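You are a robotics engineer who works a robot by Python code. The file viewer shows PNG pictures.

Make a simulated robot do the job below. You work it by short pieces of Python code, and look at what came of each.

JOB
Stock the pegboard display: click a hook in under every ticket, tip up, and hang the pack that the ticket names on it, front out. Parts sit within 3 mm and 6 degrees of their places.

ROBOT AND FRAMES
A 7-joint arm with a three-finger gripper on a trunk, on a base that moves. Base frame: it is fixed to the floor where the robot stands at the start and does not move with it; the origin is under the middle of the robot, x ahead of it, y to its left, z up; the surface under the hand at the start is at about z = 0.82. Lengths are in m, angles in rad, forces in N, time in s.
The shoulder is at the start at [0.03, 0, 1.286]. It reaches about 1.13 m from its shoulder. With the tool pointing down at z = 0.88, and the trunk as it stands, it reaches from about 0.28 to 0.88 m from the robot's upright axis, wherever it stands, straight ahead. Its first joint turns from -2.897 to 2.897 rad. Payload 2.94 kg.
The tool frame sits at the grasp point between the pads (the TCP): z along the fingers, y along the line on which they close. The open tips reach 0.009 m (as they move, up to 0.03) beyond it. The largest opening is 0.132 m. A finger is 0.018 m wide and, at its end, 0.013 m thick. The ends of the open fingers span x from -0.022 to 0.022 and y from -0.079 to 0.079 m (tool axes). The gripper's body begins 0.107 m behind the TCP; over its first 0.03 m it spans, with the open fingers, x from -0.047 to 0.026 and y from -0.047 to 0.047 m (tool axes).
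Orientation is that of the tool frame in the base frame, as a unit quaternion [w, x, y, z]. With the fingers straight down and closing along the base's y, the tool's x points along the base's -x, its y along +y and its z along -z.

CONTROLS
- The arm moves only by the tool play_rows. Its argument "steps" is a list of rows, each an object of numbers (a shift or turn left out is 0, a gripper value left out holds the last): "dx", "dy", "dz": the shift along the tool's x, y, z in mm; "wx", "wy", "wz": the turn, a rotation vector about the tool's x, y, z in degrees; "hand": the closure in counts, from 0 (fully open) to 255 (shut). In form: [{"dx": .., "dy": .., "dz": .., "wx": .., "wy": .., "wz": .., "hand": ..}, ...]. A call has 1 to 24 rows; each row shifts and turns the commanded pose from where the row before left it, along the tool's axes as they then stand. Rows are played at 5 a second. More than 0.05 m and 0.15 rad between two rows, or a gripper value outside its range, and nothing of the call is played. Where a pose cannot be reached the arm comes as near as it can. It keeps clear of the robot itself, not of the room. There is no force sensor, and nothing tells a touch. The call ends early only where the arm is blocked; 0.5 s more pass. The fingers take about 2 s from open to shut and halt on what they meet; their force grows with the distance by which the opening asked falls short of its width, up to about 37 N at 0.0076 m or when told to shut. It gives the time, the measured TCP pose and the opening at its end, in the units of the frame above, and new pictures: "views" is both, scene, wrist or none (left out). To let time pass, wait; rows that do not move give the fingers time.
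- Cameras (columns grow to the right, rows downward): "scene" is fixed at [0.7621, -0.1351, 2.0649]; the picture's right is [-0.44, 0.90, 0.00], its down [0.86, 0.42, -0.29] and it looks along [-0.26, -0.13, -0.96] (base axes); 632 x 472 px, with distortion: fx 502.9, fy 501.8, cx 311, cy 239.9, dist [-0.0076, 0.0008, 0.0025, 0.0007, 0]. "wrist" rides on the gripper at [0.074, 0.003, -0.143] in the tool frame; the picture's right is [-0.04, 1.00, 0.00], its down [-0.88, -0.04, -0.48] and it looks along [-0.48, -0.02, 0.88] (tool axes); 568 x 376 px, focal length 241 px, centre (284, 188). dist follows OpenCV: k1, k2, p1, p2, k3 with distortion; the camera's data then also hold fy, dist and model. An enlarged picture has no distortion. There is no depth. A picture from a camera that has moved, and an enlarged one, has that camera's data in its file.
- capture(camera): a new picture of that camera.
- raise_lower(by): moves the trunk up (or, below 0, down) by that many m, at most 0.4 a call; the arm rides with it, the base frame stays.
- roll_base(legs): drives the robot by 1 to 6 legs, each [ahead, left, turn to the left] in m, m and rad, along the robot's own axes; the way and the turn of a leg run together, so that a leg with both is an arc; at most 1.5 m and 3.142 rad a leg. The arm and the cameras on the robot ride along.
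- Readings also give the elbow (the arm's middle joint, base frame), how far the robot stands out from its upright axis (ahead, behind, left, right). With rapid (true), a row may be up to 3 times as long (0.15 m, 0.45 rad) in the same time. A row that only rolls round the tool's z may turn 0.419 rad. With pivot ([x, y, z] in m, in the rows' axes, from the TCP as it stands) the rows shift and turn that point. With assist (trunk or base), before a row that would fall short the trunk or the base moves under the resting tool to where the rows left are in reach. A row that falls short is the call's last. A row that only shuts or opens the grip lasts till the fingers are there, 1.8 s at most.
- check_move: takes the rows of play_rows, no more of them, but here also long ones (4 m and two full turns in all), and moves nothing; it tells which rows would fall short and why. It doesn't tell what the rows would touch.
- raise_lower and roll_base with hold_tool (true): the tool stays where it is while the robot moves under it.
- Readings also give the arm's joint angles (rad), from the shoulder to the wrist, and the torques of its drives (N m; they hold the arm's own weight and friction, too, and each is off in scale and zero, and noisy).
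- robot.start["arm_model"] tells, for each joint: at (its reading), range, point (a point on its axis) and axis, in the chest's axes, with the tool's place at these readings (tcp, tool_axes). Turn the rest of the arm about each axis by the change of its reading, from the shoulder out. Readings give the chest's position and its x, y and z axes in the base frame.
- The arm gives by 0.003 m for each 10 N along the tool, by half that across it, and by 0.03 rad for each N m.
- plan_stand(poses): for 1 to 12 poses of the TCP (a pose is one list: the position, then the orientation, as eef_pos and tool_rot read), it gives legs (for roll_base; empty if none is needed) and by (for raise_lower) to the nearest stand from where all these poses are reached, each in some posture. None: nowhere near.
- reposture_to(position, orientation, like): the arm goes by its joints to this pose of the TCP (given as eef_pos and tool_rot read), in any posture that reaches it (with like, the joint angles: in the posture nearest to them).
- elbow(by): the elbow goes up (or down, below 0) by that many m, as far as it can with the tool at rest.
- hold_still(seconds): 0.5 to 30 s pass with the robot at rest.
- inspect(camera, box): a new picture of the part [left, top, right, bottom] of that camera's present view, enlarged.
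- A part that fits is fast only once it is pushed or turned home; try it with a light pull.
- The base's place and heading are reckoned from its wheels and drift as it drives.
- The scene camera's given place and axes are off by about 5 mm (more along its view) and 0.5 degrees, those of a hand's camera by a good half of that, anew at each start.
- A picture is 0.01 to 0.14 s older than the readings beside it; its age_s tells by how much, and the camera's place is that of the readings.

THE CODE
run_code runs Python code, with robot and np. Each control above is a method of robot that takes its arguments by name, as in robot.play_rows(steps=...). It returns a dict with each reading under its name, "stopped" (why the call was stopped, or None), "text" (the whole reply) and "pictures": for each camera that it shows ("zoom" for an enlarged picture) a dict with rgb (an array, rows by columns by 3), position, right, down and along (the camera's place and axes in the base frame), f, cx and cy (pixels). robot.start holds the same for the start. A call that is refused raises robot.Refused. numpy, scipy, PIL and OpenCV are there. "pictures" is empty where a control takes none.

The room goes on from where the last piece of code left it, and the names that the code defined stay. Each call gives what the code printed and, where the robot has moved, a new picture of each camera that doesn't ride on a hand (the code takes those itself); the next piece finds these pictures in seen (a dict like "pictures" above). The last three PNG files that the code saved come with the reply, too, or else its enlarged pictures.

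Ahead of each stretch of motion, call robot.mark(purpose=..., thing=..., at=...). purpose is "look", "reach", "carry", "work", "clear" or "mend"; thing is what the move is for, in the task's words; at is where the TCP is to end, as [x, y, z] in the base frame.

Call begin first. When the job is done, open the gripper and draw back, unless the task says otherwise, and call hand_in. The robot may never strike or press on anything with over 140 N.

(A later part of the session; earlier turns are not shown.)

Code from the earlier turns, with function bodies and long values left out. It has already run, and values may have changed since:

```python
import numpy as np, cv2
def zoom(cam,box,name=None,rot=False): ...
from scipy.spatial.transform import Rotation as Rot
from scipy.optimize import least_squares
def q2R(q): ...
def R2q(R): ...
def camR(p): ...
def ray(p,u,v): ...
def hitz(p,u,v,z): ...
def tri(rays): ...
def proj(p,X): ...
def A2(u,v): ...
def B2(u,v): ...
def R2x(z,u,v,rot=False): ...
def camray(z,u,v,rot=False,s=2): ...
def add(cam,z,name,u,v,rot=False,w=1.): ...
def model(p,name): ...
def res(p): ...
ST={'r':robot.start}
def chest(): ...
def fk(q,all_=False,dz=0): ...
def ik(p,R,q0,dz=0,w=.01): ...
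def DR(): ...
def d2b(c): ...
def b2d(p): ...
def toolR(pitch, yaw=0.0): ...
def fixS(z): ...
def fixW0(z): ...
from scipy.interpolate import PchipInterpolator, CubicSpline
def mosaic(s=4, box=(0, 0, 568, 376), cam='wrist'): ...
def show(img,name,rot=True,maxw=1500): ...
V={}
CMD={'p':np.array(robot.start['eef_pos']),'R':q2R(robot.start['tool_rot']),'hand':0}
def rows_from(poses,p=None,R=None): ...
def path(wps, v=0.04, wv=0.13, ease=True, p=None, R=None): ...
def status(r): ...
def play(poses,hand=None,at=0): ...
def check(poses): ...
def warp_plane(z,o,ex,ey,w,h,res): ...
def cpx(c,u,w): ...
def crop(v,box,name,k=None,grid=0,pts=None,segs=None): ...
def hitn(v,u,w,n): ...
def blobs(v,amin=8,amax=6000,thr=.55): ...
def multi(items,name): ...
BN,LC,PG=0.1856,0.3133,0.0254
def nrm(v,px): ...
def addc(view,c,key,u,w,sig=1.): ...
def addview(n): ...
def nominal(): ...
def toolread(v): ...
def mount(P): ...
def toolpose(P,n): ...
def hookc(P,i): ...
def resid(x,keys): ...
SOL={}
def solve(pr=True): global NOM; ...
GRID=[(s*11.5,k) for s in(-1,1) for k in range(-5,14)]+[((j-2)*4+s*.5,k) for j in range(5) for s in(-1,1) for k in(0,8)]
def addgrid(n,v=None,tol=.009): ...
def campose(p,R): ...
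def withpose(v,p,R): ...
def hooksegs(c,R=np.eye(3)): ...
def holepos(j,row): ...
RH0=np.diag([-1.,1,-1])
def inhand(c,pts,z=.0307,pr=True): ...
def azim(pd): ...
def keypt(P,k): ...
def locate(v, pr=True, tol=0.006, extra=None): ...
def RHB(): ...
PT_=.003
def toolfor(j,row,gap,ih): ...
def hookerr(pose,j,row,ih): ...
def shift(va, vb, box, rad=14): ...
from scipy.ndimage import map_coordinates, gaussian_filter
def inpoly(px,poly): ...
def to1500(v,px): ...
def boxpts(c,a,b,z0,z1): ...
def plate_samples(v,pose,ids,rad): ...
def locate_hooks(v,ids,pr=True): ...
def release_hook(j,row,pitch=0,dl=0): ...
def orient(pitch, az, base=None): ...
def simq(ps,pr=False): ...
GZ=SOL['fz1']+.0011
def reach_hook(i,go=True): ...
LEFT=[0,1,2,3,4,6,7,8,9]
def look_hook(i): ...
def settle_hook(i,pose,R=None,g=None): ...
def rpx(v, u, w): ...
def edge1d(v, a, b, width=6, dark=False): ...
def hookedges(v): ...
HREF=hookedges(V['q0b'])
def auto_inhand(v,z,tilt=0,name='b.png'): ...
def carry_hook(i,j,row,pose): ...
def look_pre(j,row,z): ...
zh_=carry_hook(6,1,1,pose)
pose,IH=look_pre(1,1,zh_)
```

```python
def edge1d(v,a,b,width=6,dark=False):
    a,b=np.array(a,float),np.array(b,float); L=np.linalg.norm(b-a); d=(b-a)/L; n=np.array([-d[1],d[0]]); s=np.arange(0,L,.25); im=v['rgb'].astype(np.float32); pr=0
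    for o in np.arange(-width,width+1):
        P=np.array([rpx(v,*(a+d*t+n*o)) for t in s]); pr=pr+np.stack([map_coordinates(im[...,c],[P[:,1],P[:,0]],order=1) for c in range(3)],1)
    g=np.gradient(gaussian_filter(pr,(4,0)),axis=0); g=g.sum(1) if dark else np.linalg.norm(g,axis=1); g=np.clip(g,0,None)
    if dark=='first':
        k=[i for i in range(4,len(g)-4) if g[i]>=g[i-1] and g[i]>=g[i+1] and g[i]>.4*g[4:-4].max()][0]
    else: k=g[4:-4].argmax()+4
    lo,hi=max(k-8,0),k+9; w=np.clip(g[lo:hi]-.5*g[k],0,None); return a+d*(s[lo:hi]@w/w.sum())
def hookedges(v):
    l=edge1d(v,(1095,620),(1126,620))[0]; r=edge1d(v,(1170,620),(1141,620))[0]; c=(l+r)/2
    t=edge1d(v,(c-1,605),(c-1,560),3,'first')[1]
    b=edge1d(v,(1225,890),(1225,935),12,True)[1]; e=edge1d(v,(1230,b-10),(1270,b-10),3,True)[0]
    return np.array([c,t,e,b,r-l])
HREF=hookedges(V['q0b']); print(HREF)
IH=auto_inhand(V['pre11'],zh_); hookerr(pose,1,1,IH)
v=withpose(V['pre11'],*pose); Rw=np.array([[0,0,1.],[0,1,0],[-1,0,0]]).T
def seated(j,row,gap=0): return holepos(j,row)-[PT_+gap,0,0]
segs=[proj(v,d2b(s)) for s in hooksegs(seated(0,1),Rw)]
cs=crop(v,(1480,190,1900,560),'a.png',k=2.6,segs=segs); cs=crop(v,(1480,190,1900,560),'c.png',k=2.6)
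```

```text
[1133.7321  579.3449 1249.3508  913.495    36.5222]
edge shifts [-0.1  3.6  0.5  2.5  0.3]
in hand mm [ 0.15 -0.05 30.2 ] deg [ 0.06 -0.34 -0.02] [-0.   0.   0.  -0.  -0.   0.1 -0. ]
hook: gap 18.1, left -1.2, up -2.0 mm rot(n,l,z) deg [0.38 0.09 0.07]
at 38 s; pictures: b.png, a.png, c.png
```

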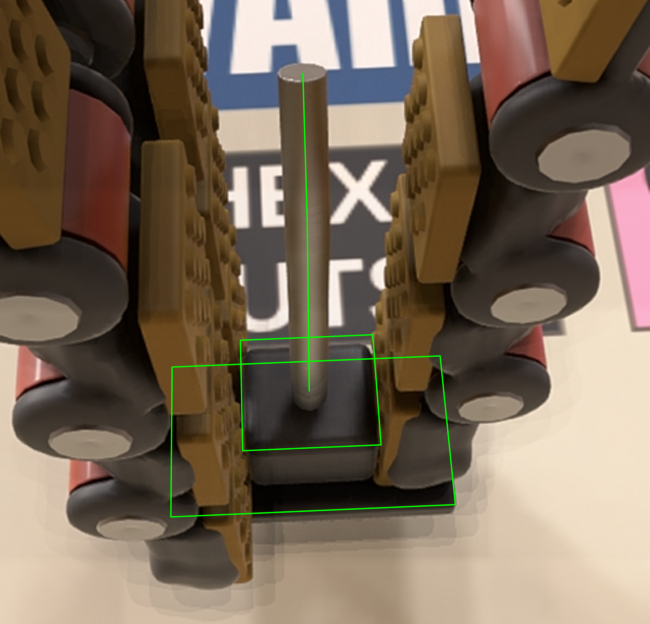

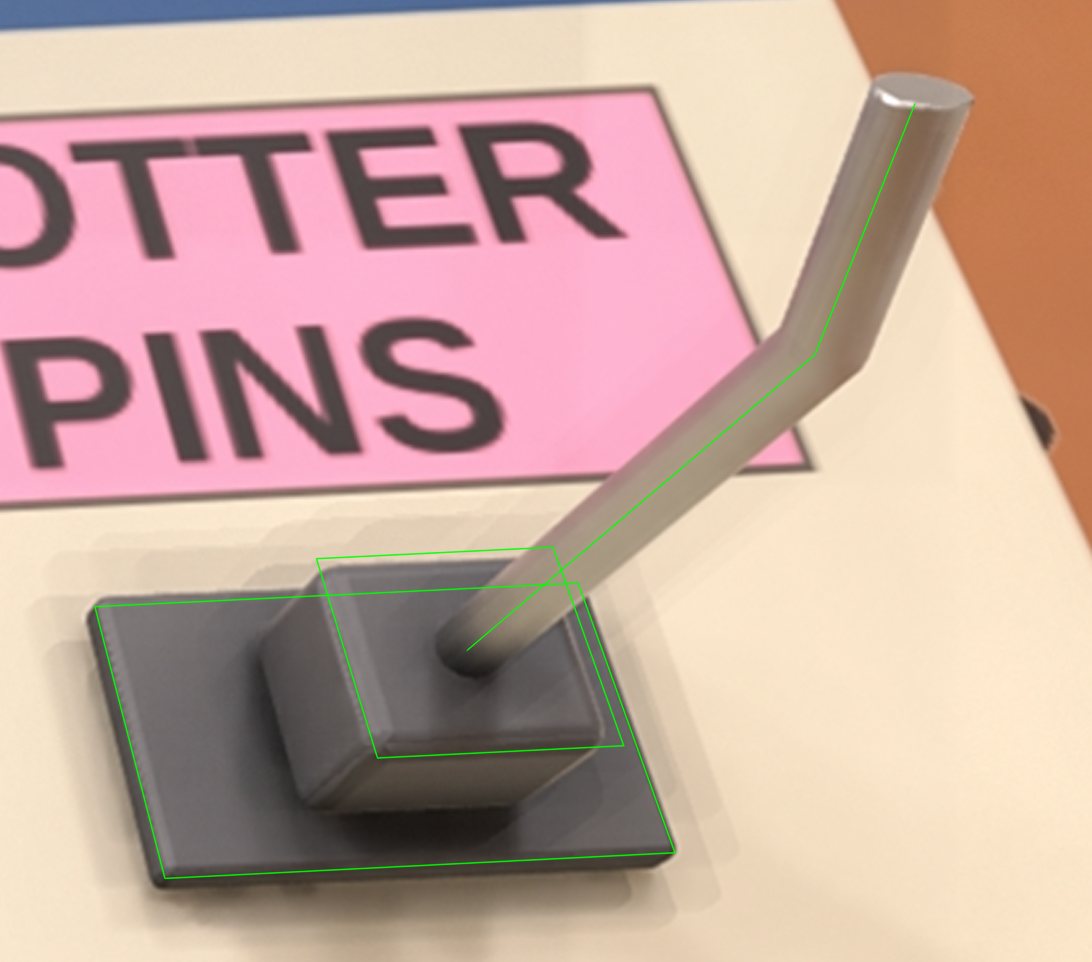

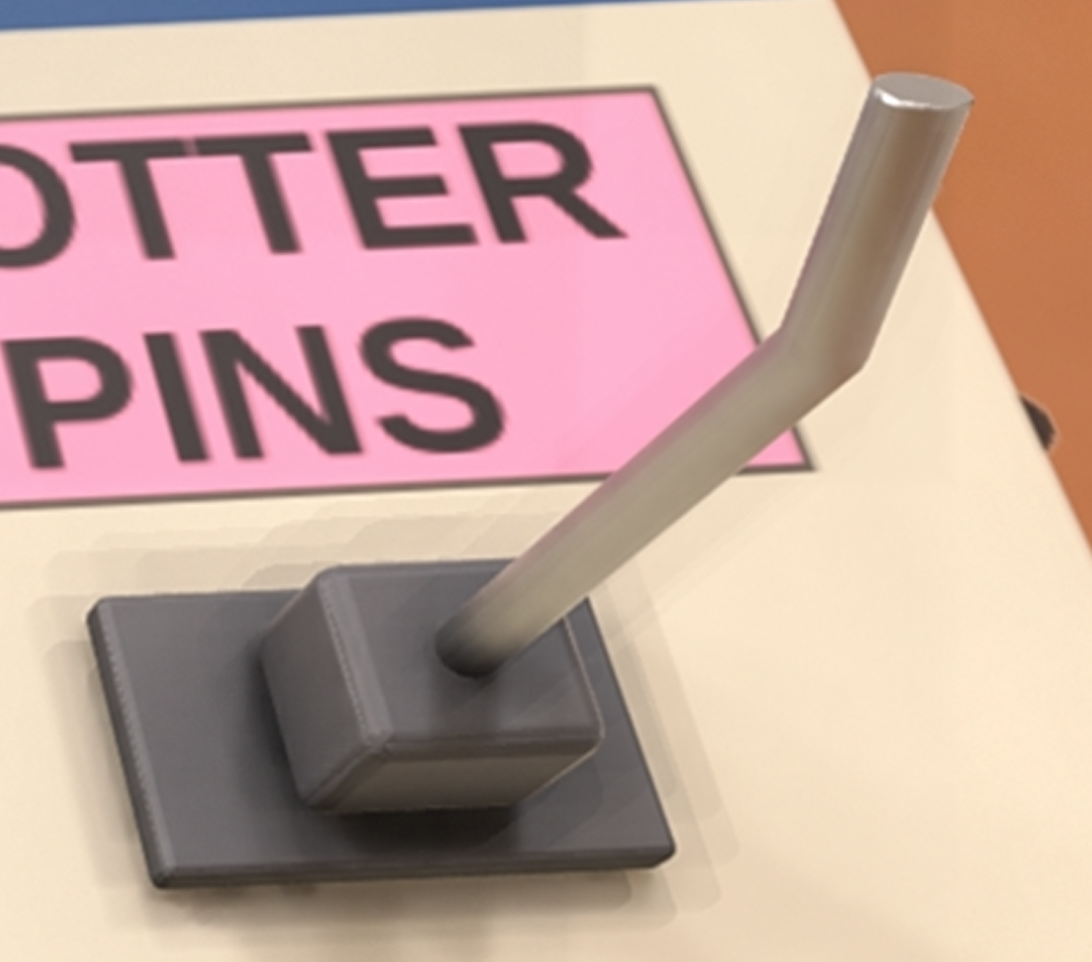

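```python
def hookoff(pose,j,row,ih):
    c=b2d(pose[0]+pose[1]@ih[0])-holepos(j,row); return np.array([-(c[0]+PT_),c[1],c[2]])
def quick(name=None):
    v=mosaic(4,(0,120,568,300)); V['cur']=v; return locate(v)
def insert(j,row,pose,ih):
    T=lambda gs:[list(toolfor(j,row,g,ih))+[None] for g in gs]
    robot.mark(purpose='work',thing='hook',at=[float(x) for x in toolfor(j,row,0,ih)[0]])
    CMD['p'],CMD['R']=pose; o=hookoff(pose,j,row,ih)
    if np.hypot(o[1],o[2])>.0008:
        play(T((.0155,.0135,.013))); pose=quick(); hookerr(pose,j,row,ih); CMD['p'],CMD['R']=pose; o=hookoff(pose,j,row,ih)
        if np.hypot(o[1],o[2])>.002: raise RuntimeError('off')
        play(T((.0115,.008,.004,.0,-.005,-.011,-.014)))
    else: play(T((.015,.012,.008,.004,.0,-.005,-.011,-.014)))
    pose=quick(); hookerr(pose,j,row,ih); o=hookoff(pose,j,row,ih)
    if o[0]>.003: raise RuntimeError('not home')
    play(T((-.006,.001,o[0]+.0033,o[0]+.0033)))
    pose2=quick(); hookerr(pose2,j,row,ih); o2=hookoff(pose2,j,row,ih)
    if abs(o2[0]-o[0])>.0004: raise RuntimeError('came loose')
    crop(V['cur'],(800,250,1500,700),'a.png',k=1)
insert(1,1,pose,IH)
```

```text
t 38.4 stopped None tcp(d) [0.139  0.2118 1.1742] err tool mm [-1.9  0.1 -0.4] rot deg [-0.11 -0.18 -0.03] grip 0.0179
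   q [0.726, 0.157, 1.004, 1.691, -0.538, -1.321, 0.147] tau [0.06, -25.1, -21.7, -6.46, 0.41, -2.84, 0.07]
locate n 11 rms px 0.19 vs reading [-1.1  0.4 -1.4  0.2 -0.4  0.7] sd [0.  0.1 0. ] tcp [0.1384 0.2122 1.1725] vs cmd(d) [-1.   0.5  0.2] [-0.08 -0.17  0.01]
hook: gap 14.0, left 0.5, up 0.5 mm rot(n,l,z) deg [ 0.01 -0.17  0.08]
t 39.9 stopped None tcp(d) [0.1517 0.2121 1.1735] err tool mm [ -1.1   0.4 -14.7] rot deg [-0.04 -0.25  0.06] grip 0.0179
   q [0.703, 0.195, 0.99, 1.646, -0.518, -1.293, 0.152] tau [-6.04, -27.68, -29.32, -15.96, 0.63, -2.19, 0.08]
locate n 10 rms px 0.19 vs reading [-1.6  0.4 -1.4 -0.2  0.9  0.2] sd [0.1 0.1 0. ] tcp [0.1511 0.2118 1.172 ] vs cmd(d) [-15.2   0.1  -0.4] [-0.04 -0.18  0.07]
hook: gap 1.2, left 0.1, up -0.1 mm rot(n,l,z) deg [ 0.07 -0.18  0.04]
t 40.8 stopped None tcp(d) [0.1517 0.212  1.1735] err tool mm [-1.2  0.3  3.8] rot deg [-0.04 -0.27 -0.11] grip 0.0179
   q [0.716, 0.175, 0.997, 1.665, -0.527, -1.309, 0.15] tau [1.11, -24.43, -19.94, -5.19, 0.48, -2.36, 0.03]
locate n 10 rms px 0.19 vs reading [-1.2  0.1 -1.1 -0.5  1.1  2.1] sd [0.1 0.1 0. ] tcp [0.1511 0.2118 1.172 ] vs cmd(d) [ 3.3  0.  -0.4] [-0.09 -0.19  0.01]
hook: gap 1.3, left 0.1, up -0.1 mm rot(n,l,z) deg [ 0.01 -0.19  0.09]
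at 41 s; pictures: scene, a.png
```

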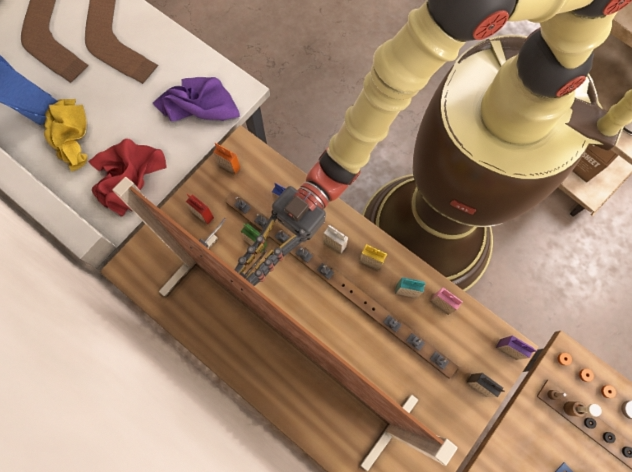

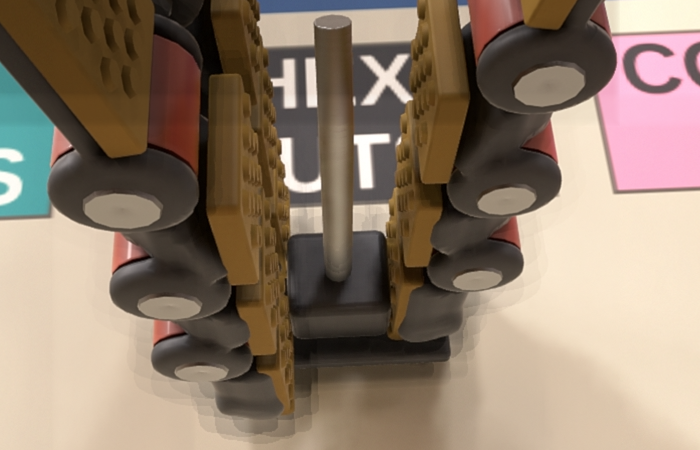

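```python
def next_hook(i):
    reach_hook(i); pose=look_hook(i); return settle_hook(i,pose)
release_hook(1,1); pose=next_hook(7)
z=zoom('scene',[165,215,275,300],'b.png')
```

```text
t 43.6 stopped None tcp(d) [0.0597 0.2122 1.1659] err tool mm [-1.6  0.5 -0.2] rot deg [ 0.07 -0.23 -0.05] grip 0.044
   q [0.834, 0.045, 1.052, 1.852, -0.639, -1.37, 0.113] tau [0.34, -21.26, -19.77, -5.12, 0.32, -2.87, 0.05]
rows 16 max joint step [0.12 0.1  0.07 0.11 0.14 0.18 0.16] end [ 0.07  0.47  0.78  1.57 -0.    0.32  0.15  0.  ]
every row is in reach
t 49.5 stopped None tcp(d) [0.0047 0.4869 0.8722] err tool mm [-3.9 -0.8 -0.1] rot deg [ 0.2  -0.25 -0.1 ] grip 0.044
   q [0.07, 0.665, 0.414, 1.817, -0.01, 0.237, 0.148] tau [-0.06, -29.63, -18.79, -4.14, 0.15, -0.16, 0.02]
hooks: edges 111 blobs 0 median px 0.14 bias -0.09 vs reading [-0.8 -0.6 -0.1  2.9  0.5  1.5] tcp [0.0042 0.487  0.8719] vs cmd(d) [ 3.4 -0.8 -0.2] [ 0.38 -0.14 -0.04]
plate in tool mm [ 3.5  1.1 35.6]
t 50.2 stopped None tcp(d) [-0.0009  0.4866  0.866 ] err tool mm [ 1.7 -1.2  0.1] rot deg [-0.22  0.14 -0.1 ] grip 0.044
   q [0.07, 0.674, 0.419, 1.817, 0.019, 0.23, 0.12] tau [-0.24, -29.8, -18.31, -3.79, 0.2, -0.3, -0.01]
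hooks: edges 105 blobs 0 median px 0.23 bias -0.11 vs reading [ 0.6 -0.5 -0.5  3.6  0.4  0.8] tcp [-0.      0.4873  0.8665] vs cmd(d) [-0.8 -0.5  0.4] [ 0.03  0.22 -0.02]
plate in tool mm [-0.9  0.5 30.2]
at 50 s; pictures: scene, a.png, b.png
```

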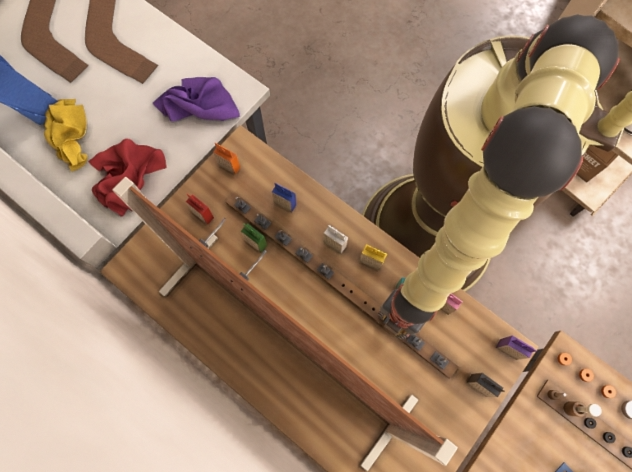

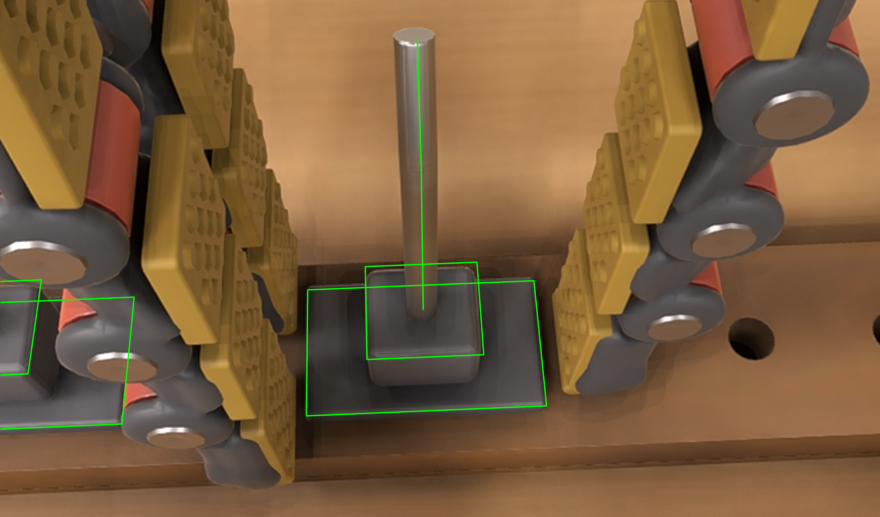

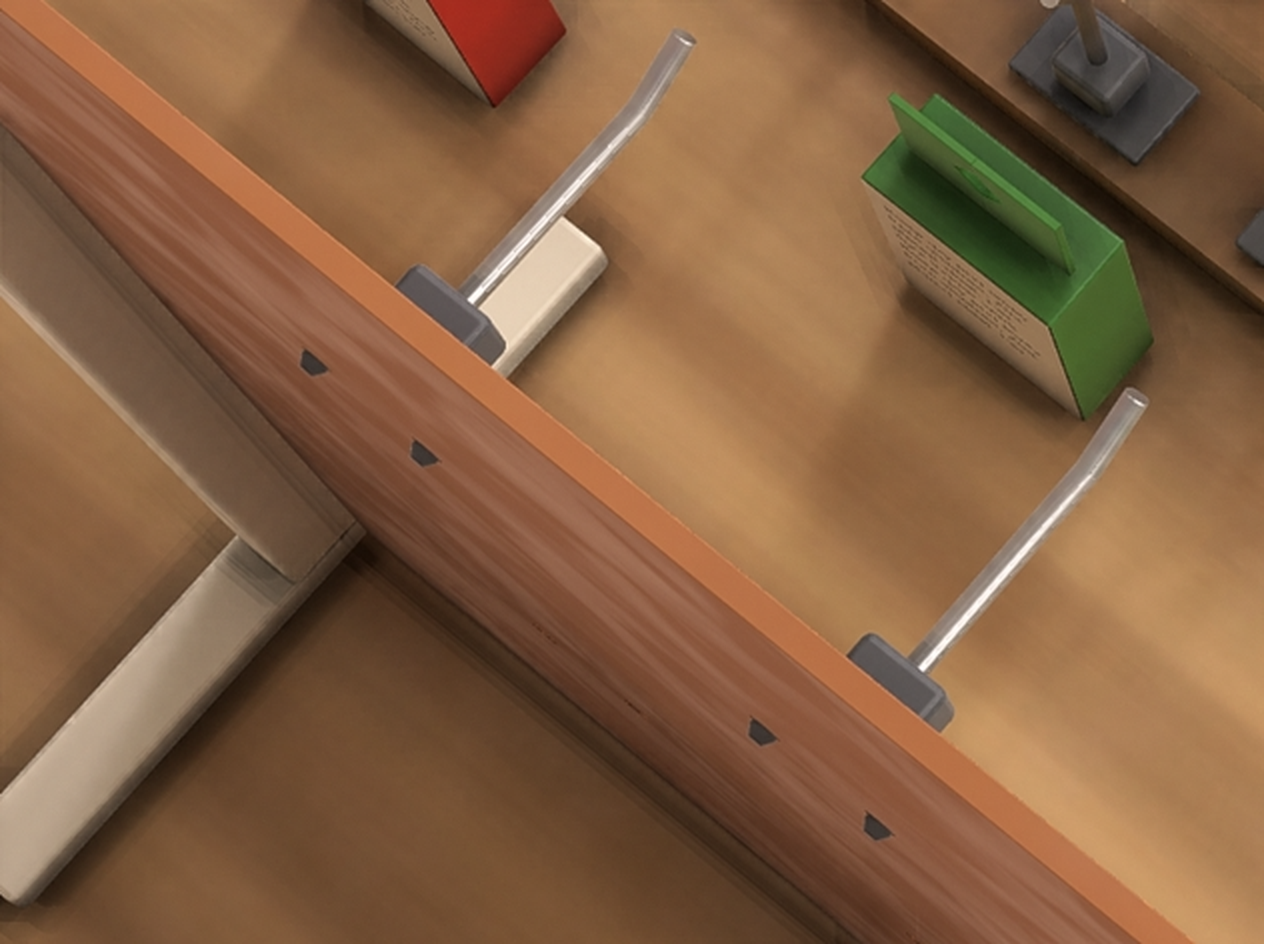

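```python
def sstep(x): x=np.clip(x,0,1); return x*x*(3-2*x)
def pathf(W,fR,v=.04,wv=.125,ease=(True,True)):
    # W: waypoints [n,l,z,pitch,...]; fR(x,u) gives the orientation
    W=np.array(W,float); s=np.r_[0,np.cumsum(np.maximum(np.linalg.norm(np.diff(W[:,:3],axis=0),axis=1)/v,np.radians(np.abs(np.diff(W[:,3])))/wv)+1e-3)]
    f=PchipInterpolator(s,W); ss=np.linspace(0,s[-1],300); X=f(ss); rr=Rot.from_matrix([fR(x,u/s[-1]) for x,u in zip(X,ss)])
    c=np.r_[0,np.cumsum(np.maximum(np.linalg.norm(np.diff(X[:,:3],axis=0),axis=1)/v,(rr[:-1].inv()*rr[1:]).magnitude()/wv)+1e-9)]
    L=c[-1]; n=max(2,int(np.ceil(L+.5*ease[0]+.7*ease[1]))); w=np.ones(n)
    if ease[0]: w[0]=.5
    if ease[1]: w[-1]=.3
    u=np.interp(np.cumsum(w)/w.sum()*L,c,ss)
    return [[d2b(f(x)[:3]),fR(f(x),x/s[-1]),None] for x in u]
def inplane(R0,R1,p0,p1,lo=2,hi=52,top=None):
    d0=Rot.from_matrix(toolR(p0).T@R0).as_rotvec(); d1=Rot.from_matrix(toolR(p1).T@R1).as_rotvec()
    def fR(x,u):
        b=sstep((x[3]-lo)/(hi-lo))
        if top: b*=sstep((top[1]-x[3])/(top[1]-top[0]))
        return orient(x[3],b*azim(x[:3]))@Rot.from_rotvec(d0*(1-sstep(u*4))+d1*sstep(u*4-3)).as_matrix()
    return fR
def pitch_of(R): return np.degrees(np.arctan2(-R[2,2],R[:,2]@DR()[:,0]))
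def reach_hook(i,go=True):
    c=b2d(CMD['p']); g=hookc(SOL,i)+[0,0,GZ]; dl=g[1]-c[1]; p0=pitch_of(CMD['R'])
    W=[[*c,p0],[.055,c[1]+.55*dl,1.115,33],[.025,c[1]+.9*dl,1.035,60],[*(g+[0,0,.085]),90],[*(g+[0,0,.006]),90]]
    ps=pathf(W,inplane(CMD['R'],toolR(90),p0,90)); ps.append([ps[-1][0],ps[-1][1],None]); simq(ps); check(ps)
    if go:
        robot.mark(purpose='reach',thing='hook',at=[float(x) for x in d2b(g)]); play(ps)
def carry_hook(i,j,row,pose):
    z=(pose[1].T@(d2b(hookc(SOL,i))-pose[0]))[2]; g=b2d(CMD['p']); R=CMD['R'].copy()
    play([[d2b(g),R,255],[d2b(g),R,None]]); LEFT.remove(i)
    if not .016<ST['r']['grip_width']<.020: raise RuntimeError('grip')
    ih=(np.array([0,0,z]),RH0); e,Re=toolfor(j,row,.018,ih); ed=b2d(e); dl=ed[1]-g[1]
    ps=[[d2b(g+[0,0,dz]),R,None] for dz in (.004,.014)]
    W=[[*(g+[0,0,.014]),90],[*(g+[0,0,.075]),89],[.025,g[1]+.1*dl,1.03,60],[.065,g[1]+.6*dl,1.125,30],[*(ed-[.028,0,0]),0],[*ed,0]]
    ps+=pathf(W,inplane(R,Re,90,0),ease=(False,True)); ps.append([e,Re,None]); simq(ps); check(ps)
    robot.mark(purpose='carry',thing='hook',at=[float(x) for x in toolfor(j,row,0,ih)[0]]); play(ps); return z
zh_=carry_hook(7,2,1,pose); pose,IH=look_pre(2,1,zh_); show(V['pre21'],'a.png')
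```

```text
t 51.6 stopped None tcp(d) [-0.001   0.4869  0.8665] err tool mm [ 1.8 -0.9 -0.4] rot deg [-0.35 -0.08 -0.1 ] grip 0.0179
   q [0.072, 0.67, 0.421, 1.819, 0.028, 0.225, 0.11] tau [-0.04, -29.36, -17.86, -3.58, 0.1, -0.17, 0.04]
rows 19 max joint step [0.06 0.09 0.06 0.09 0.09 0.17 0.07] end [ 0.5   0.28  0.78  1.96 -0.29 -1.45  0.04  0.  ]
every row is in reach
t 57.4 stopped None tcp(d) [0.1324 0.3119 1.171 ] err tool mm [ 1.  -1.4 -2. ] rot deg [-0.1   0.11  0.23] grip 0.0179
   q [0.499, 0.192, 0.902, 1.883, -0.295, -1.417, 0.051] tau [-0.57, -24.12, -20.02, -5.06, 0.27, -2.75, 0.04]
locate n 6 rms px 0.21 vs reading [-1.1 -1.  -0.9  0.6 -0.2  0.7] sd [0.1 0.1 0.1] tcp [0.1322 0.3109 1.1695] vs cmd(d) [-2.2 -2.4 -2.5] [-0.07  0.11  0.23]
edge shifts [-0.6 -5.4 -0.  -3.1 -0.2]
in hand mm [-0.88 -0.04 30.19] deg [ 0.07 -0.02 -0.02] [-0.   0.   0.  -0.  -0.   0.1 -0. ]
hook: gap 20.2, left -2.4, up -1.5 mm rot(n,l,z) deg [0.21 0.08 0.  ]
at 57 s; pictures: scene, b.png, a.png
```

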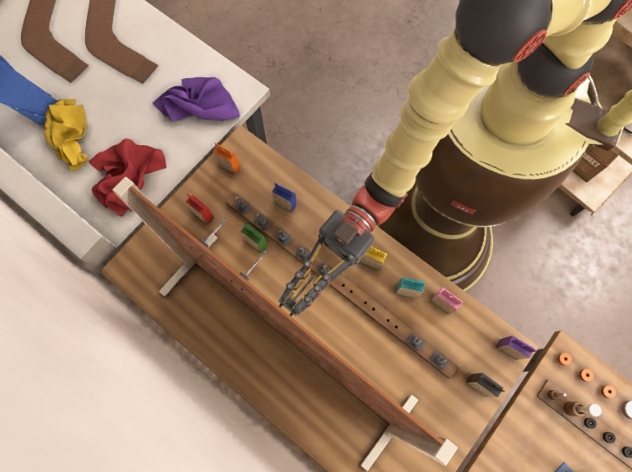

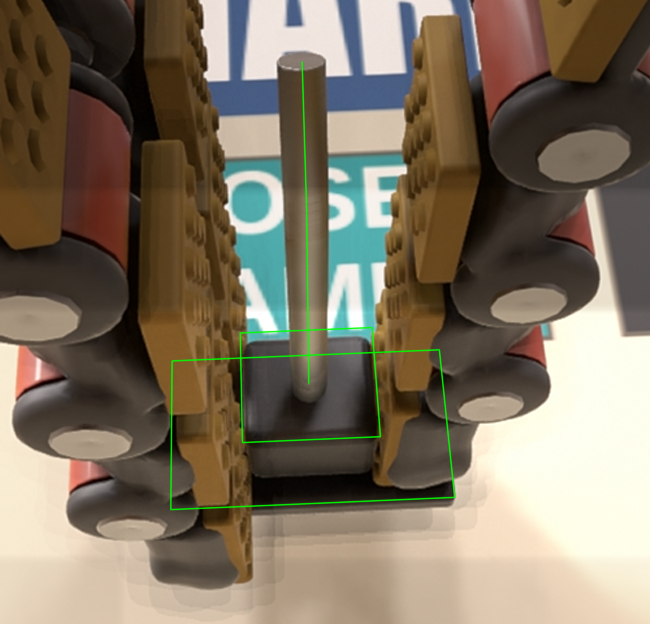

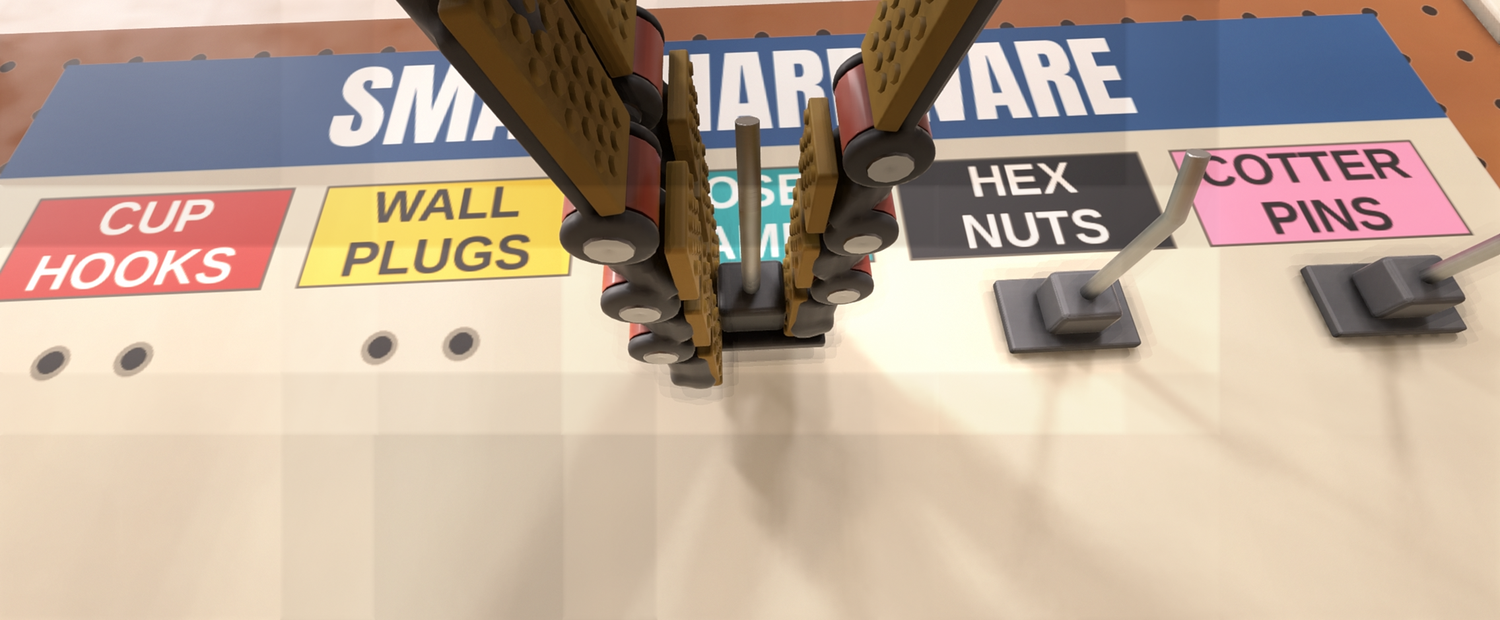

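```python
TK=dict(w=.045,a=.022,b=.057)
def ticket_samples(v,pose,rad,rows=(0,1)):
    vv=withpose(v,*pose); im=v.get('_g')
    if im is None: im=v['_g']=gaussian_filter(v['rgb'].astype(np.float32),(.7,.7,0))
    G=im.sum(2); H,W=G.shape; out=[]; k=v['f']/964
    for row in rows:
      for j in range(5):
        c=holepos(j,row); w,a,b=TK['w'],TK['a'],TK['b']
        for side,(A,B,o) in enumerate([((-w,a),(w,a),(0,-1)),((-w,b),(w,b),(0,1)),((-w,a),(-w,b),(-1,0)),((w,a),(w,b),(1,0))]):
            for t in np.linspace(.1,.9,8 if side<2 else 5):
                X=d2b(c+[0,A[0]+t*(B[0]-A[0]),A[1]+t*(B[1]-A[1])])
                if (X-vv['position'])@vv['along']<.06: continue
                u,ut,uo=proj(vv,np.array([X,X+DR()@[0,(B[0]-A[0])*.01,(B[1]-A[1])*.01],X+DR()@[0,o[0]*.001,o[1]*.001]]))
                if not(rad+8<u[0]<W-rad-8 and rad+8<u[1]<H-rad-8): continue
                d=(ut-u)/np.linalg.norm(ut-u); n=np.array([-d[1],d[0]]); n*=np.sign(n@(uo-u))
                s=np.arange(-rad,rad+.01,.5); pr=sum(map_coordinates(G,[u[1]+s*n[1]+e*d[1],u[0]+s*n[0]+e*d[0]],order=1) for e in(-2,0,2))/3
                g=np.gradient(pr); i=g.argmax()
                if not(3<i<len(s)-4) or g[i]<12: continue
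                q=u+n*(s[i]+3.5*k+1); col=im[int(q[1]),int(q[0])]
                if col.min()<120 or col.min()<.66*col.max() or col[2]>col[1]: continue
                wv=np.clip(g[i-3:i+4]-g[i]*.5,0,None); out.append((X,n,nrm(v,u+n*(s[i-3:i+4]@wv/wv.sum())),(row,j,side)))
    return out
for it in range(2):
    acc={0:[],1:[],2:[],3:[]}
    for n in ('pre11','pre21','q0b'):
        v=V[n]; vv=withpose(v,*v['pose'])
        for X,N,U,(row,j,side) in ticket_samples(v,v['pose'],16 if it==0 else 6):
            Y=hitn(vv,v['cx']+U[0]*v['f'],v['cy']+U[1]*v['f'],BN)-holepos(j,row); acc[side].append(Y[2] if side<2 else Y[1])
    print({k:(len(a),np.percentile(a,[25,50,75]).round(4)) for k,a in acc.items()})
    TK=dict(a=np.median(acc[0]),b=np.median(acc[1]),w=(np.median(acc[3])-np.median(acc[2]))/2)
_locate_blobs=locate
def locate(v,pr=True):
    p0,R0=toolread(v); vv=withpose(v,p0,R0); B=blobs(v); G=np.array([keypt(SOL,('g',)+g) for g in GRID]); Xs=[];xy=[]
    for b in B:
        X=hitn(vv,b[0],b[1],BN); d=np.linalg.norm(G[:,1:]-X[1:],axis=1); i=d.argmin(); dia=b[3]/v['f']*np.linalg.norm(d2b(X)-vv['position'])
        if d[i]<.006 and .004<dia<.02: Xs.append(d2b(G[i])); xy.append(nrm(v,b))
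    Xs=np.array(Xs).reshape(-1,3); xy=np.array(xy).reshape(-1,2); e=np.zeros(6); k=v['f']/964
    for rad in (18*k,8*k,5*k):
        S=ticket_samples(v,(p0+e[:3],R0@Rot.from_rotvec(e[3:]).as_matrix()),rad); X=np.array([s[0] for s in S]).reshape(-1,3); N=np.array([s[1] for s in S]).reshape(-1,2); U=np.array([s[2] for s in S]).reshape(-1,2)
        def f(e):
            o,C=campose(p0+e[:3],R0@Rot.from_rotvec(e[3:]).as_matrix()); c=(X-o)@C; cb=(Xs-o)@C
            return np.r_[((c[:,:2]/c[:,2:]-U)*N).sum(1)*964/1.,((cb[:,:2]/cb[:,2:]-xy)*964/.5).ravel(),e[:3]/.001,e[3:]/.002]
        s=least_squares(f,e,x_scale=.001,loss='soft_l1',f_scale=.7); e=s.x
    p,R=p0+e[:3],R0@Rot.from_rotvec(e[3:]).as_matrix(); v['pose']=(p,R); v.pop('_g',None)
    if pr: print('locate edges',len(S),'blobs',len(Xs),'med px',np.median(np.abs(s.fun[:-6])).round(2),'vs reading',(e*1000).round(1),'tcp',b2d(p),'vs cmd(d)',((p-CMD['p'])@DR()*1000).round(1),Rot.from_matrix(CMD['R'].T@R).as_rotvec(degrees=True).round(2))
    return p,R
for n in ('pre11','r0','pre21'):
    old=V[n]['pose'][0]; pose=locate(V[n]); print(((pose[0]-old)@DR()*1000).round(2))
def quick():
    v=mosaic(4,(0,100,568,280)); V['cur']=v; return locate(v)
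hookerr(pose,2,1,IH)
insert(2,1,pose,IH)
```

```text
{0: (68, array([0.0218, 0.0218, 0.0219])), 1: (11, array([0.0554, 0.0563, 0.0566])), 2: (35, array([-0.0453, -0.0451, -0.0451])), 3: (31, array([0.0451, 0.0452, 0.0452]))}
{0: (69, array([0.0218, 0.0218, 0.0219])), 1: (7, array([0.0562, 0.0565, 0.0567])), 2: (34, array([-0.0453, -0.0451, -0.0451])), 3: (32, array([0.0451, 0.0452, 0.0452]))}
locate edges 46 blobs 12 med px 0.3 vs reading [-0.5 -1.  -0.4  1.9 -0.   0.8] tcp [0.1343 0.2105 1.1702] vs cmd(d) [  -0.1 -102.8   -1.8] [-0.12  0.44  0.41]
[0.01 0.05 0.01]
locate edges 46 blobs 12 med px 0.31 vs reading [-1.4 -0.6 -1.2  0.1 -0.1  1.7] tcp [0.0598 0.1104 1.1635] vs cmd(d) [ -74.6 -202.9   -8.4] [-0.18  3.12  0.39]
[-0.02 -0.03 -0.06]
locate edges 65 blobs 6 med px 0.13 vs reading [-1.  -1.1 -0.9  0.3 -0.7  0.9] tcp [0.1323 0.3109 1.1694] vs cmd(d) [-2.1 -2.4 -2.6] [-0.09  0.07  0.24]
[ 0.07 -0.06 -0.05]
hook: gap 20.1, left -2.4, up -1.6 mm rot(n,l,z) deg [0.22 0.05 0.02]
t 58.3 stopped None tcp(d) [0.1397 0.3144 1.1732] err tool mm [-2.1  1.1  0.3] rot deg [-0.04  0.08  0.22] grip 0.0179
   q [0.489, 0.195, 0.895, 1.874, -0.284, -1.405, 0.052] tau [-0.03, -24.12, -20.38, -5.77, 0.21, -2.73, 0.13]
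locate edges 62 blobs 4 med px 0.1 vs reading [-0.6  0.5 -1.2 -0.2  0.9  1.3] tcp [0.1389 0.3144 1.1713] vs cmd(d) [-0.5  1.1  0.1] [-0.04  0.11  0.21]
hook: gap 13.5, left 1.1, up 0.2 mm rot(n,l,z) deg [0.21 0.11 0.04]
t 59.9 stopped None tcp(d) [0.1526 0.3136 1.1724] err tool mm [ -1.3   0.3 -13.8] rot deg [ 0.37 -0.04 -0.18] grip 0.0179
   q [0.471, 0.23, 0.883, 1.826, -0.262, -1.375, 0.049] tau [-2.53, -27.09, -29.44, -16.43, 0.15, -2.59, 0.13]
locate edges 54 blobs 3 med px 0.14 vs reading [-1.3  0.2 -1.5 -1.9  0.9  1.4] tcp [0.1514 0.3136 1.1709] vs cmd(d) [-15.    0.3  -0.3] [ 0.31  0.01 -0.12]
hook: gap 1.0, left 0.1, up -0.1 mm rot(n,l,z) deg [-0.12  0.01 -0.31]
t 60.8 stopped None tcp(d) [0.1525 0.3135 1.1724] err tool mm [-1.3  0.2  4.4] rot deg [ 0.29 -0.03 -0.1 ] grip 0.0179
   q [0.478, 0.209, 0.89, 1.848, -0.269, -1.391, 0.047] tau [0.4, -25.38, -20.1, -4.89, 0.23, -3.27, 0.06]
locate edges 55 blobs 3 med px 0.15 vs reading [-1.2  0.1 -1.4 -0.9  1.1  0.6] tcp [0.1514 0.3136 1.1709] vs cmd(d) [ 3.3  0.3 -0.3] [ 0.32  0.03 -0.12]
hook: gap 1.0, left 0.1, up -0.1 mm rot(n,l,z) deg [-0.12  0.03 -0.32]
at 61 s; pictures: scene, a.png
```

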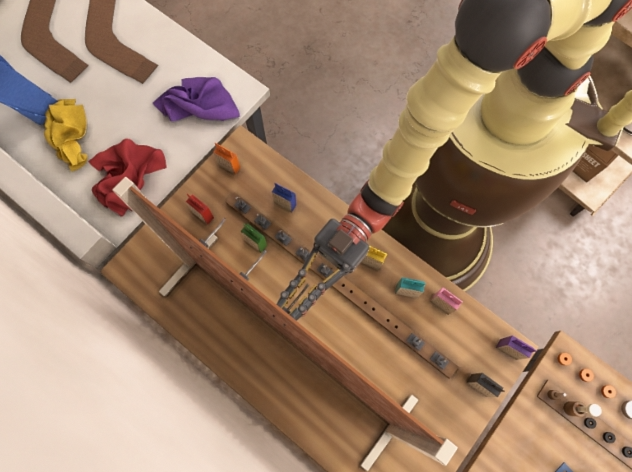

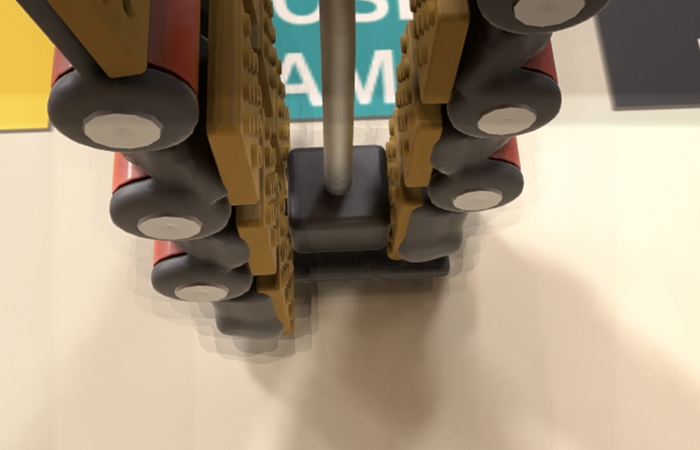

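```python
def release_hook(j,row,pitch=0,dl=0):
    p=b2d(CMD['p']); e=p+[-.085,dl,-.010 if row else .012]
    ps=[[CMD['p'].copy(),CMD['R'].copy(),170]]+path([(d2b(p+[-.035,0,0]),CMD['R']),(d2b(e),toolR(pitch+7))],v=.035)
    t=robot.check_move(steps=rows_from(ps))['text']
    if 'every row' not in t: print(t); raise RuntimeError('reach')
    robot.mark(purpose='clear',thing='hook',at=[float(x) for x in d2b(e)])
    return play(ps)
def check(poses):
    t=robot.check_move(steps=rows_from(poses[:24]))['text']
    if 'every row' not in t: print(t); raise RuntimeError('reach')
release_hook(2,1); pose=next_hook(8)
```

```text
t 63.3 stopped None tcp(d) [0.065  0.3131 1.1633] err tool mm [-2.4 -0.2  1.6] rot deg [ 0.51 -0.26 -0.19] grip 0.0438
   q [0.552, 0.061, 0.916, 2.063, -0.34, -1.361, 0.03] tau [0.23, -20.36, -18.25, -4.18, 0.13, -2.86, 0.11]
rows 17 max joint step [0.13 0.09 0.05 0.07 0.14 0.16 0.07] end [-0.07  0.61  0.55  1.68 -0.    0.3   0.28  0.  ]
t 68.4 stopped None tcp(d) [0.0058 0.5582 0.873 ] err tool mm [-5.1  0.5 -0.9] rot deg [ 0.33 -0.15  0.25] grip 0.0438
   q [-0.066, 0.674, 0.415, 1.773, -0.01, 0.271, 0.291] tau [-0.58, -30.4, -18.63, -4.02, 0.04, -0.26, 0.06]
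hooks: edges 52 blobs 0 median px 0.07 bias 0.02 vs reading [-0.2 -0.7  0.1  0.1  0.  -0.1] tcp [0.0052 0.5572 0.8724] vs cmd(d) [ 4.5 -0.4  0.3] [ 0.3  -0.17  0.22]
plate in tool mm [ 4.6  0.6 36.1]
t 69.2 stopped None tcp(d) [-0.0004  0.5571  0.8652] err tool mm [ 1.1 -0.6  0.9] rot deg [ 0.33 -0.15  0.25] grip 0.0438
   q [-0.068, 0.681, 0.424, 1.775, -0.012, 0.255, 0.293] tau [-0.08, -29.83, -18.45, -4.0, 0.18, -0.29, 0.02]
hooks: edges 53 blobs 0 median px 0.07 bias 0.04 vs reading [ 0.2 -0.6  0.6  0.1 -0.  -0.4] tcp [0.0004 0.557  0.8658] vs cmd(d) [-0.3 -0.7 -0.4] [ 0.32 -0.16  0.19]
plate in tool mm [-0.3  0.8 29.4]
at 69 s; pictures: scene, a.png
```

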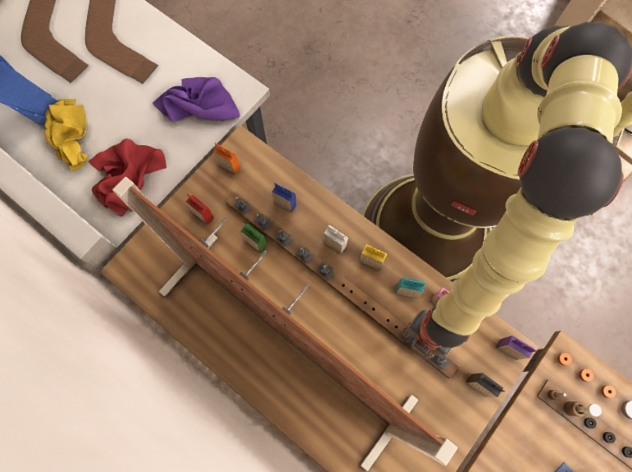

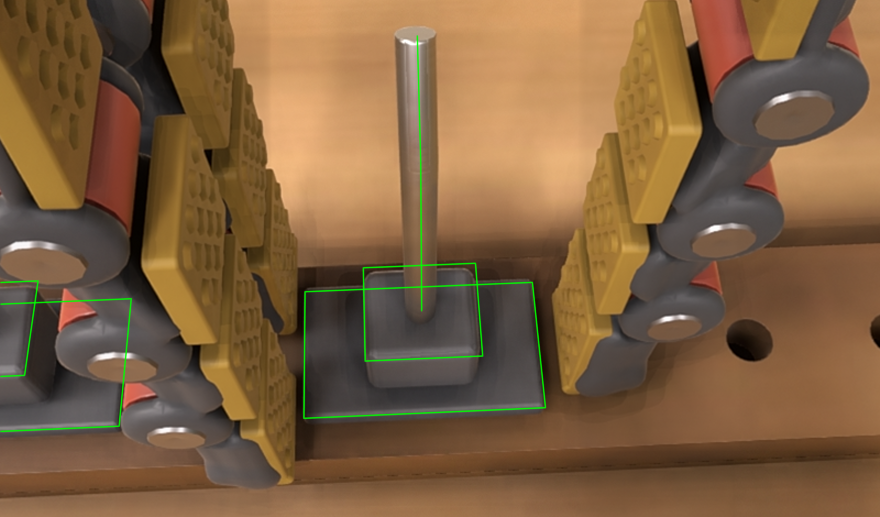

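```python
zh_=carry_hook(8,3,1,pose); pose,IH=look_pre(3,1,zh_)
```

```text
t 70.8 stopped None tcp(d) [-0.0006  0.5575  0.8661] err tool mm [ 1.3 -0.2  0. ] rot deg [ 0.23 -0.02  0.14] grip 0.0179
   q [-0.07, 0.681, 0.424, 1.775, -0.005, 0.257, 0.286] tau [-0.16, -29.59, -18.87, -4.52, 0.16, -0.18, 0.05]
rows 19 max joint step [0.04 0.09 0.06 0.09 0.08 0.17 0.06] end [ 0.22  0.26  0.79  1.98 -0.01 -1.47  0.    0.  ]
t 75.7 stopped None tcp(d) [0.1332 0.4149 1.1723] err tool mm [-0.3  0.  -2. ] rot deg [ 0.06  0.15 -0.1 ] grip 0.0179
   q [0.218, 0.223, 0.843, 1.96, -0.009, -1.459, 0.002] tau [0.18, -24.07, -19.72, -5.02, 0.04, -2.77, 0.06]
locate edges 54 blobs 5 med px 0.21 vs reading [-1.1  0.6 -1.3 -0.8 -0.1  2.5] tcp [0.1325 0.4145 1.1696] vs cmd(d) [-2.7 -0.4 -2.4] [0.06 0.08 0.07]
edge shifts [ 2.  -7.3 -0.3 -4.4 -0.2]
in hand mm [-0.97  0.03 29.46] deg [-0.22 -0.37  0.06] [ 0.1 -0.  -0.1  0.   0.  -0.4  0.1]
hook: gap 20.6, left -0.4, up -1.3 mm rot(n,l,z) deg [ 0.13 -0.28  0.16]
at 76 s; pictures: scene, b.png
```

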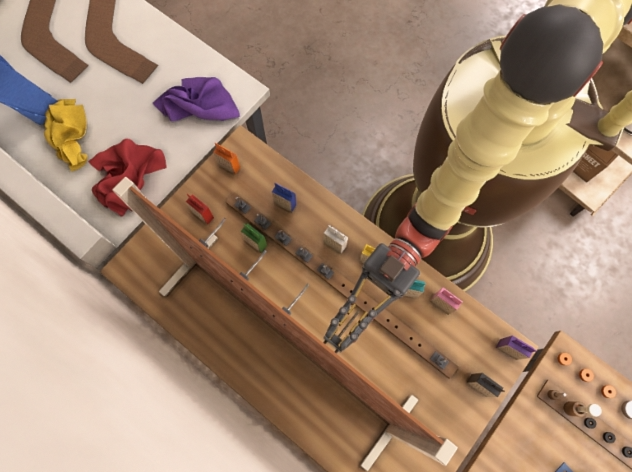

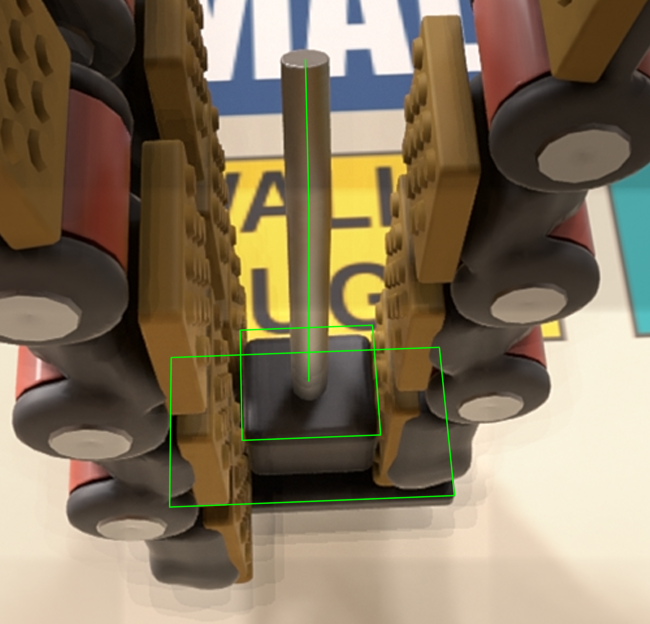

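```python
insert(3,1,pose,IH)
def reach_hook(i,go=True):
    c=b2d(CMD['p']); g0=hookc(SOL,i)+[0,0,GZ]; g=g0+[-.0035,0,0]; dl=g[1]-c[1]; p0=pitch_of(CMD['R'])
    W=[[*c,p0],[.055,c[1]+.55*dl,1.115,33],[.025,c[1]+.9*dl,1.035,60],[*(g+[0,0,.085]),90],[*(g+[0,0,.006]),90]]
    ps=pathf(W,inplane(CMD['R'],toolR(90),p0,90)); ps.append([ps[-1][0],ps[-1][1],None]); simq(ps); check(ps)
    if go:
        robot.mark(purpose='reach',thing='hook',at=[float(x) for x in d2b(g0)]); play(ps)
release_hook(3,1); pose=next_hook(9)
```

```text
t 76.5 stopped None tcp(d) [0.1417 0.4147 1.1733] err tool mm [-2.1 -0.3  1.6] rot deg [-0.08 -0.37  0.06] grip 0.0179
   q [0.218, 0.227, 0.834, 1.948, -0.009, -1.442, 0.002] tau [-0.52, -24.3, -19.75, -4.66, 0.17, -2.78, 0.06]
locate edges 50 blobs 4 med px 0.21 vs reading [-1.5  0.4 -2.3 -0.2 -0.2  1.8] tcp [0.1404 0.4143 1.1715] vs cmd(d) [ 0.2 -0.7  0.3] [-0.14 -0.34  0.14]
hook: gap 12.8, left -0.6, up 0.6 mm rot(n,l,z) deg [ 0.14 -0.34  0.14]
t 78.1 stopped None tcp(d) [0.1524 0.4149 1.1711] err tool mm [  0.2  -0.2 -14.7] rot deg [ 0.24 -0.08 -0.3 ] grip 0.0179
   q [0.209, 0.26, 0.82, 1.902, 0.007, -1.403, -0.007] tau [-1.18, -25.69, -28.26, -16.31, -0.3, -1.72, 0.02]
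locate edges 46 blobs 4 med px 0.21 vs reading [-1.2  0.7 -0.3  0.3  0.2  2.4] tcp [0.1515 0.4154 1.1707] vs cmd(d) [-15.6   0.4  -0.5] [ 0.22 -0.08 -0.17]
hook: gap 1.6, left 0.3, up -0.3 mm rot(n,l,z) deg [-0.17 -0.08 -0.22]
t 79.0 stopped None tcp(d) [0.1524 0.4149 1.1711] err tool mm [ 0.1 -0.1  4.2] rot deg [ 0.   -0.07 -0.22] grip 0.0179
   q [0.211, 0.237, 0.829, 1.925, 0.005, -1.419, -0.005] tau [-0.37, -25.79, -20.22, -5.17, -0.19, -3.46, 0.07]
locate edges 44 blobs 4 med px 0.17 vs reading [-1.2  0.5 -0.3  2.4  0.2  2. ] tcp [0.1515 0.4153 1.1708] vs cmd(d) [ 3.3  0.4 -0.4] [ 0.21 -0.06 -0.12]
hook: gap 1.6, left 0.3, up -0.3 mm rot(n,l,z) deg [-0.12 -0.06 -0.21]
t 81.8 stopped None tcp(d) [0.0634 0.4153 1.1635] err tool mm [-2.3  0.3 -0.1] rot deg [0.23 0.03 0.17] grip 0.044
   q [0.215, 0.087, 0.862, 2.147, 0.0, -1.405, 0.002] tau [0.06, -19.98, -17.97, -3.6, 0.01, -2.83, 0.12]
rows 17 max joint step [0.1  0.09 0.06 0.08 0.08 0.17 0.08] end [-0.2   0.68  0.46  1.68  0.    0.32  0.41  0.  ]
t 85.7 stopped None tcp(d) [-0.0023  0.626   0.8756] err tool mm [-0.4 -1.4 -3.5] rot deg [0.01 0.11 0.14] grip 0.044
   q [-0.192, 0.668, 0.447, 1.702, 0.007, 0.321, 0.398] tau [-0.33, -30.51, -19.69, -5.31, 0.15, -0.33, 0.01]
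hooks: edges 30 blobs 0 median px 0.2 bias -0.12 vs reading [ 1.6 -0.8 -4.1  0.   0.1  0. ] tcp [-0.0004  0.6257  0.8716] vs cmd(d) [ 2.3 -1.7 -0.5] [0.02 0.16 0.14]
plate in tool mm [-1.3  1.7 35.3]
t 86.5 stopped None tcp(d) [-0.0015  0.6288  0.8687] err tool mm [ 2.2  1.4 -2.6] rot deg [0.01 0.11 0.14] grip 0.044
   q [-0.195, 0.681, 0.45, 1.691, 0.007, 0.316, 0.4] tau [0.01, -31.54, -19.58, -4.71, 0.2, -0.31, 0.0]
hooks: edges 20 blobs 0 median px 0.13 bias -0.13 vs reading [ 1.5 -0.1 -1.7 -0.   0.1  0.1] tcp [-0.0003  0.629   0.8672] vs cmd(d) [-1.   1.6  1.1] [0.02 0.15 0.09]
plate in tool mm [-1.1 -1.6 30.9]
at 86 s; pictures: scene, a.png
```

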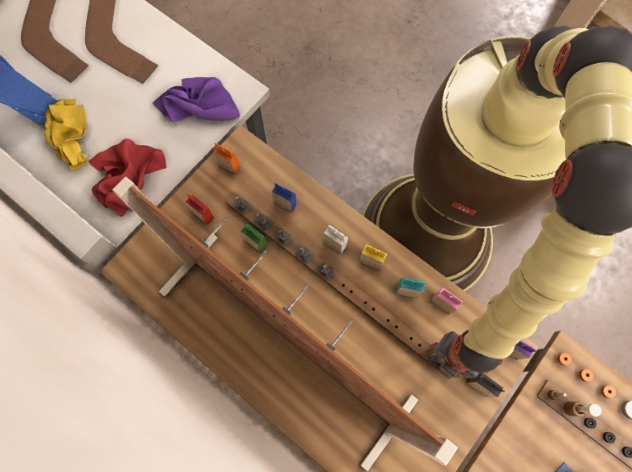

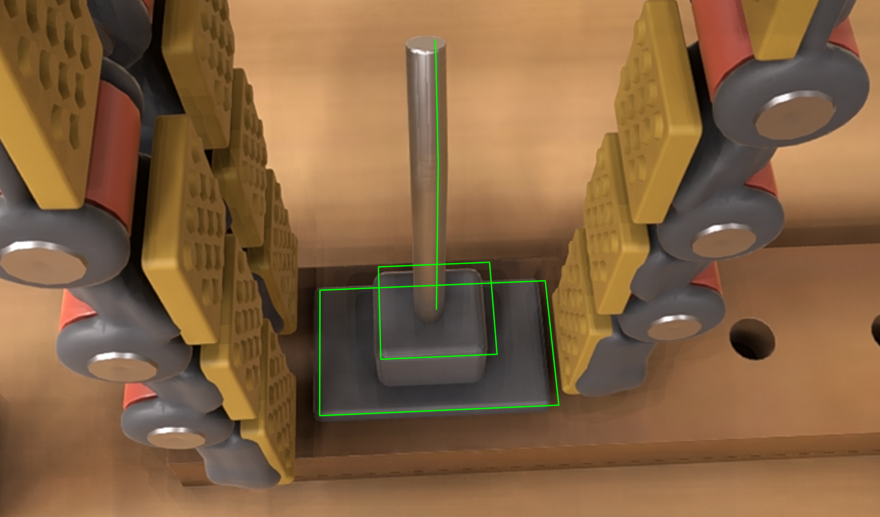

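```python
cb=crop(V['cur'],(950,160,2100,620),'a.png',k=1.3)
```

```text
at 86 s; pictures: a.png
```

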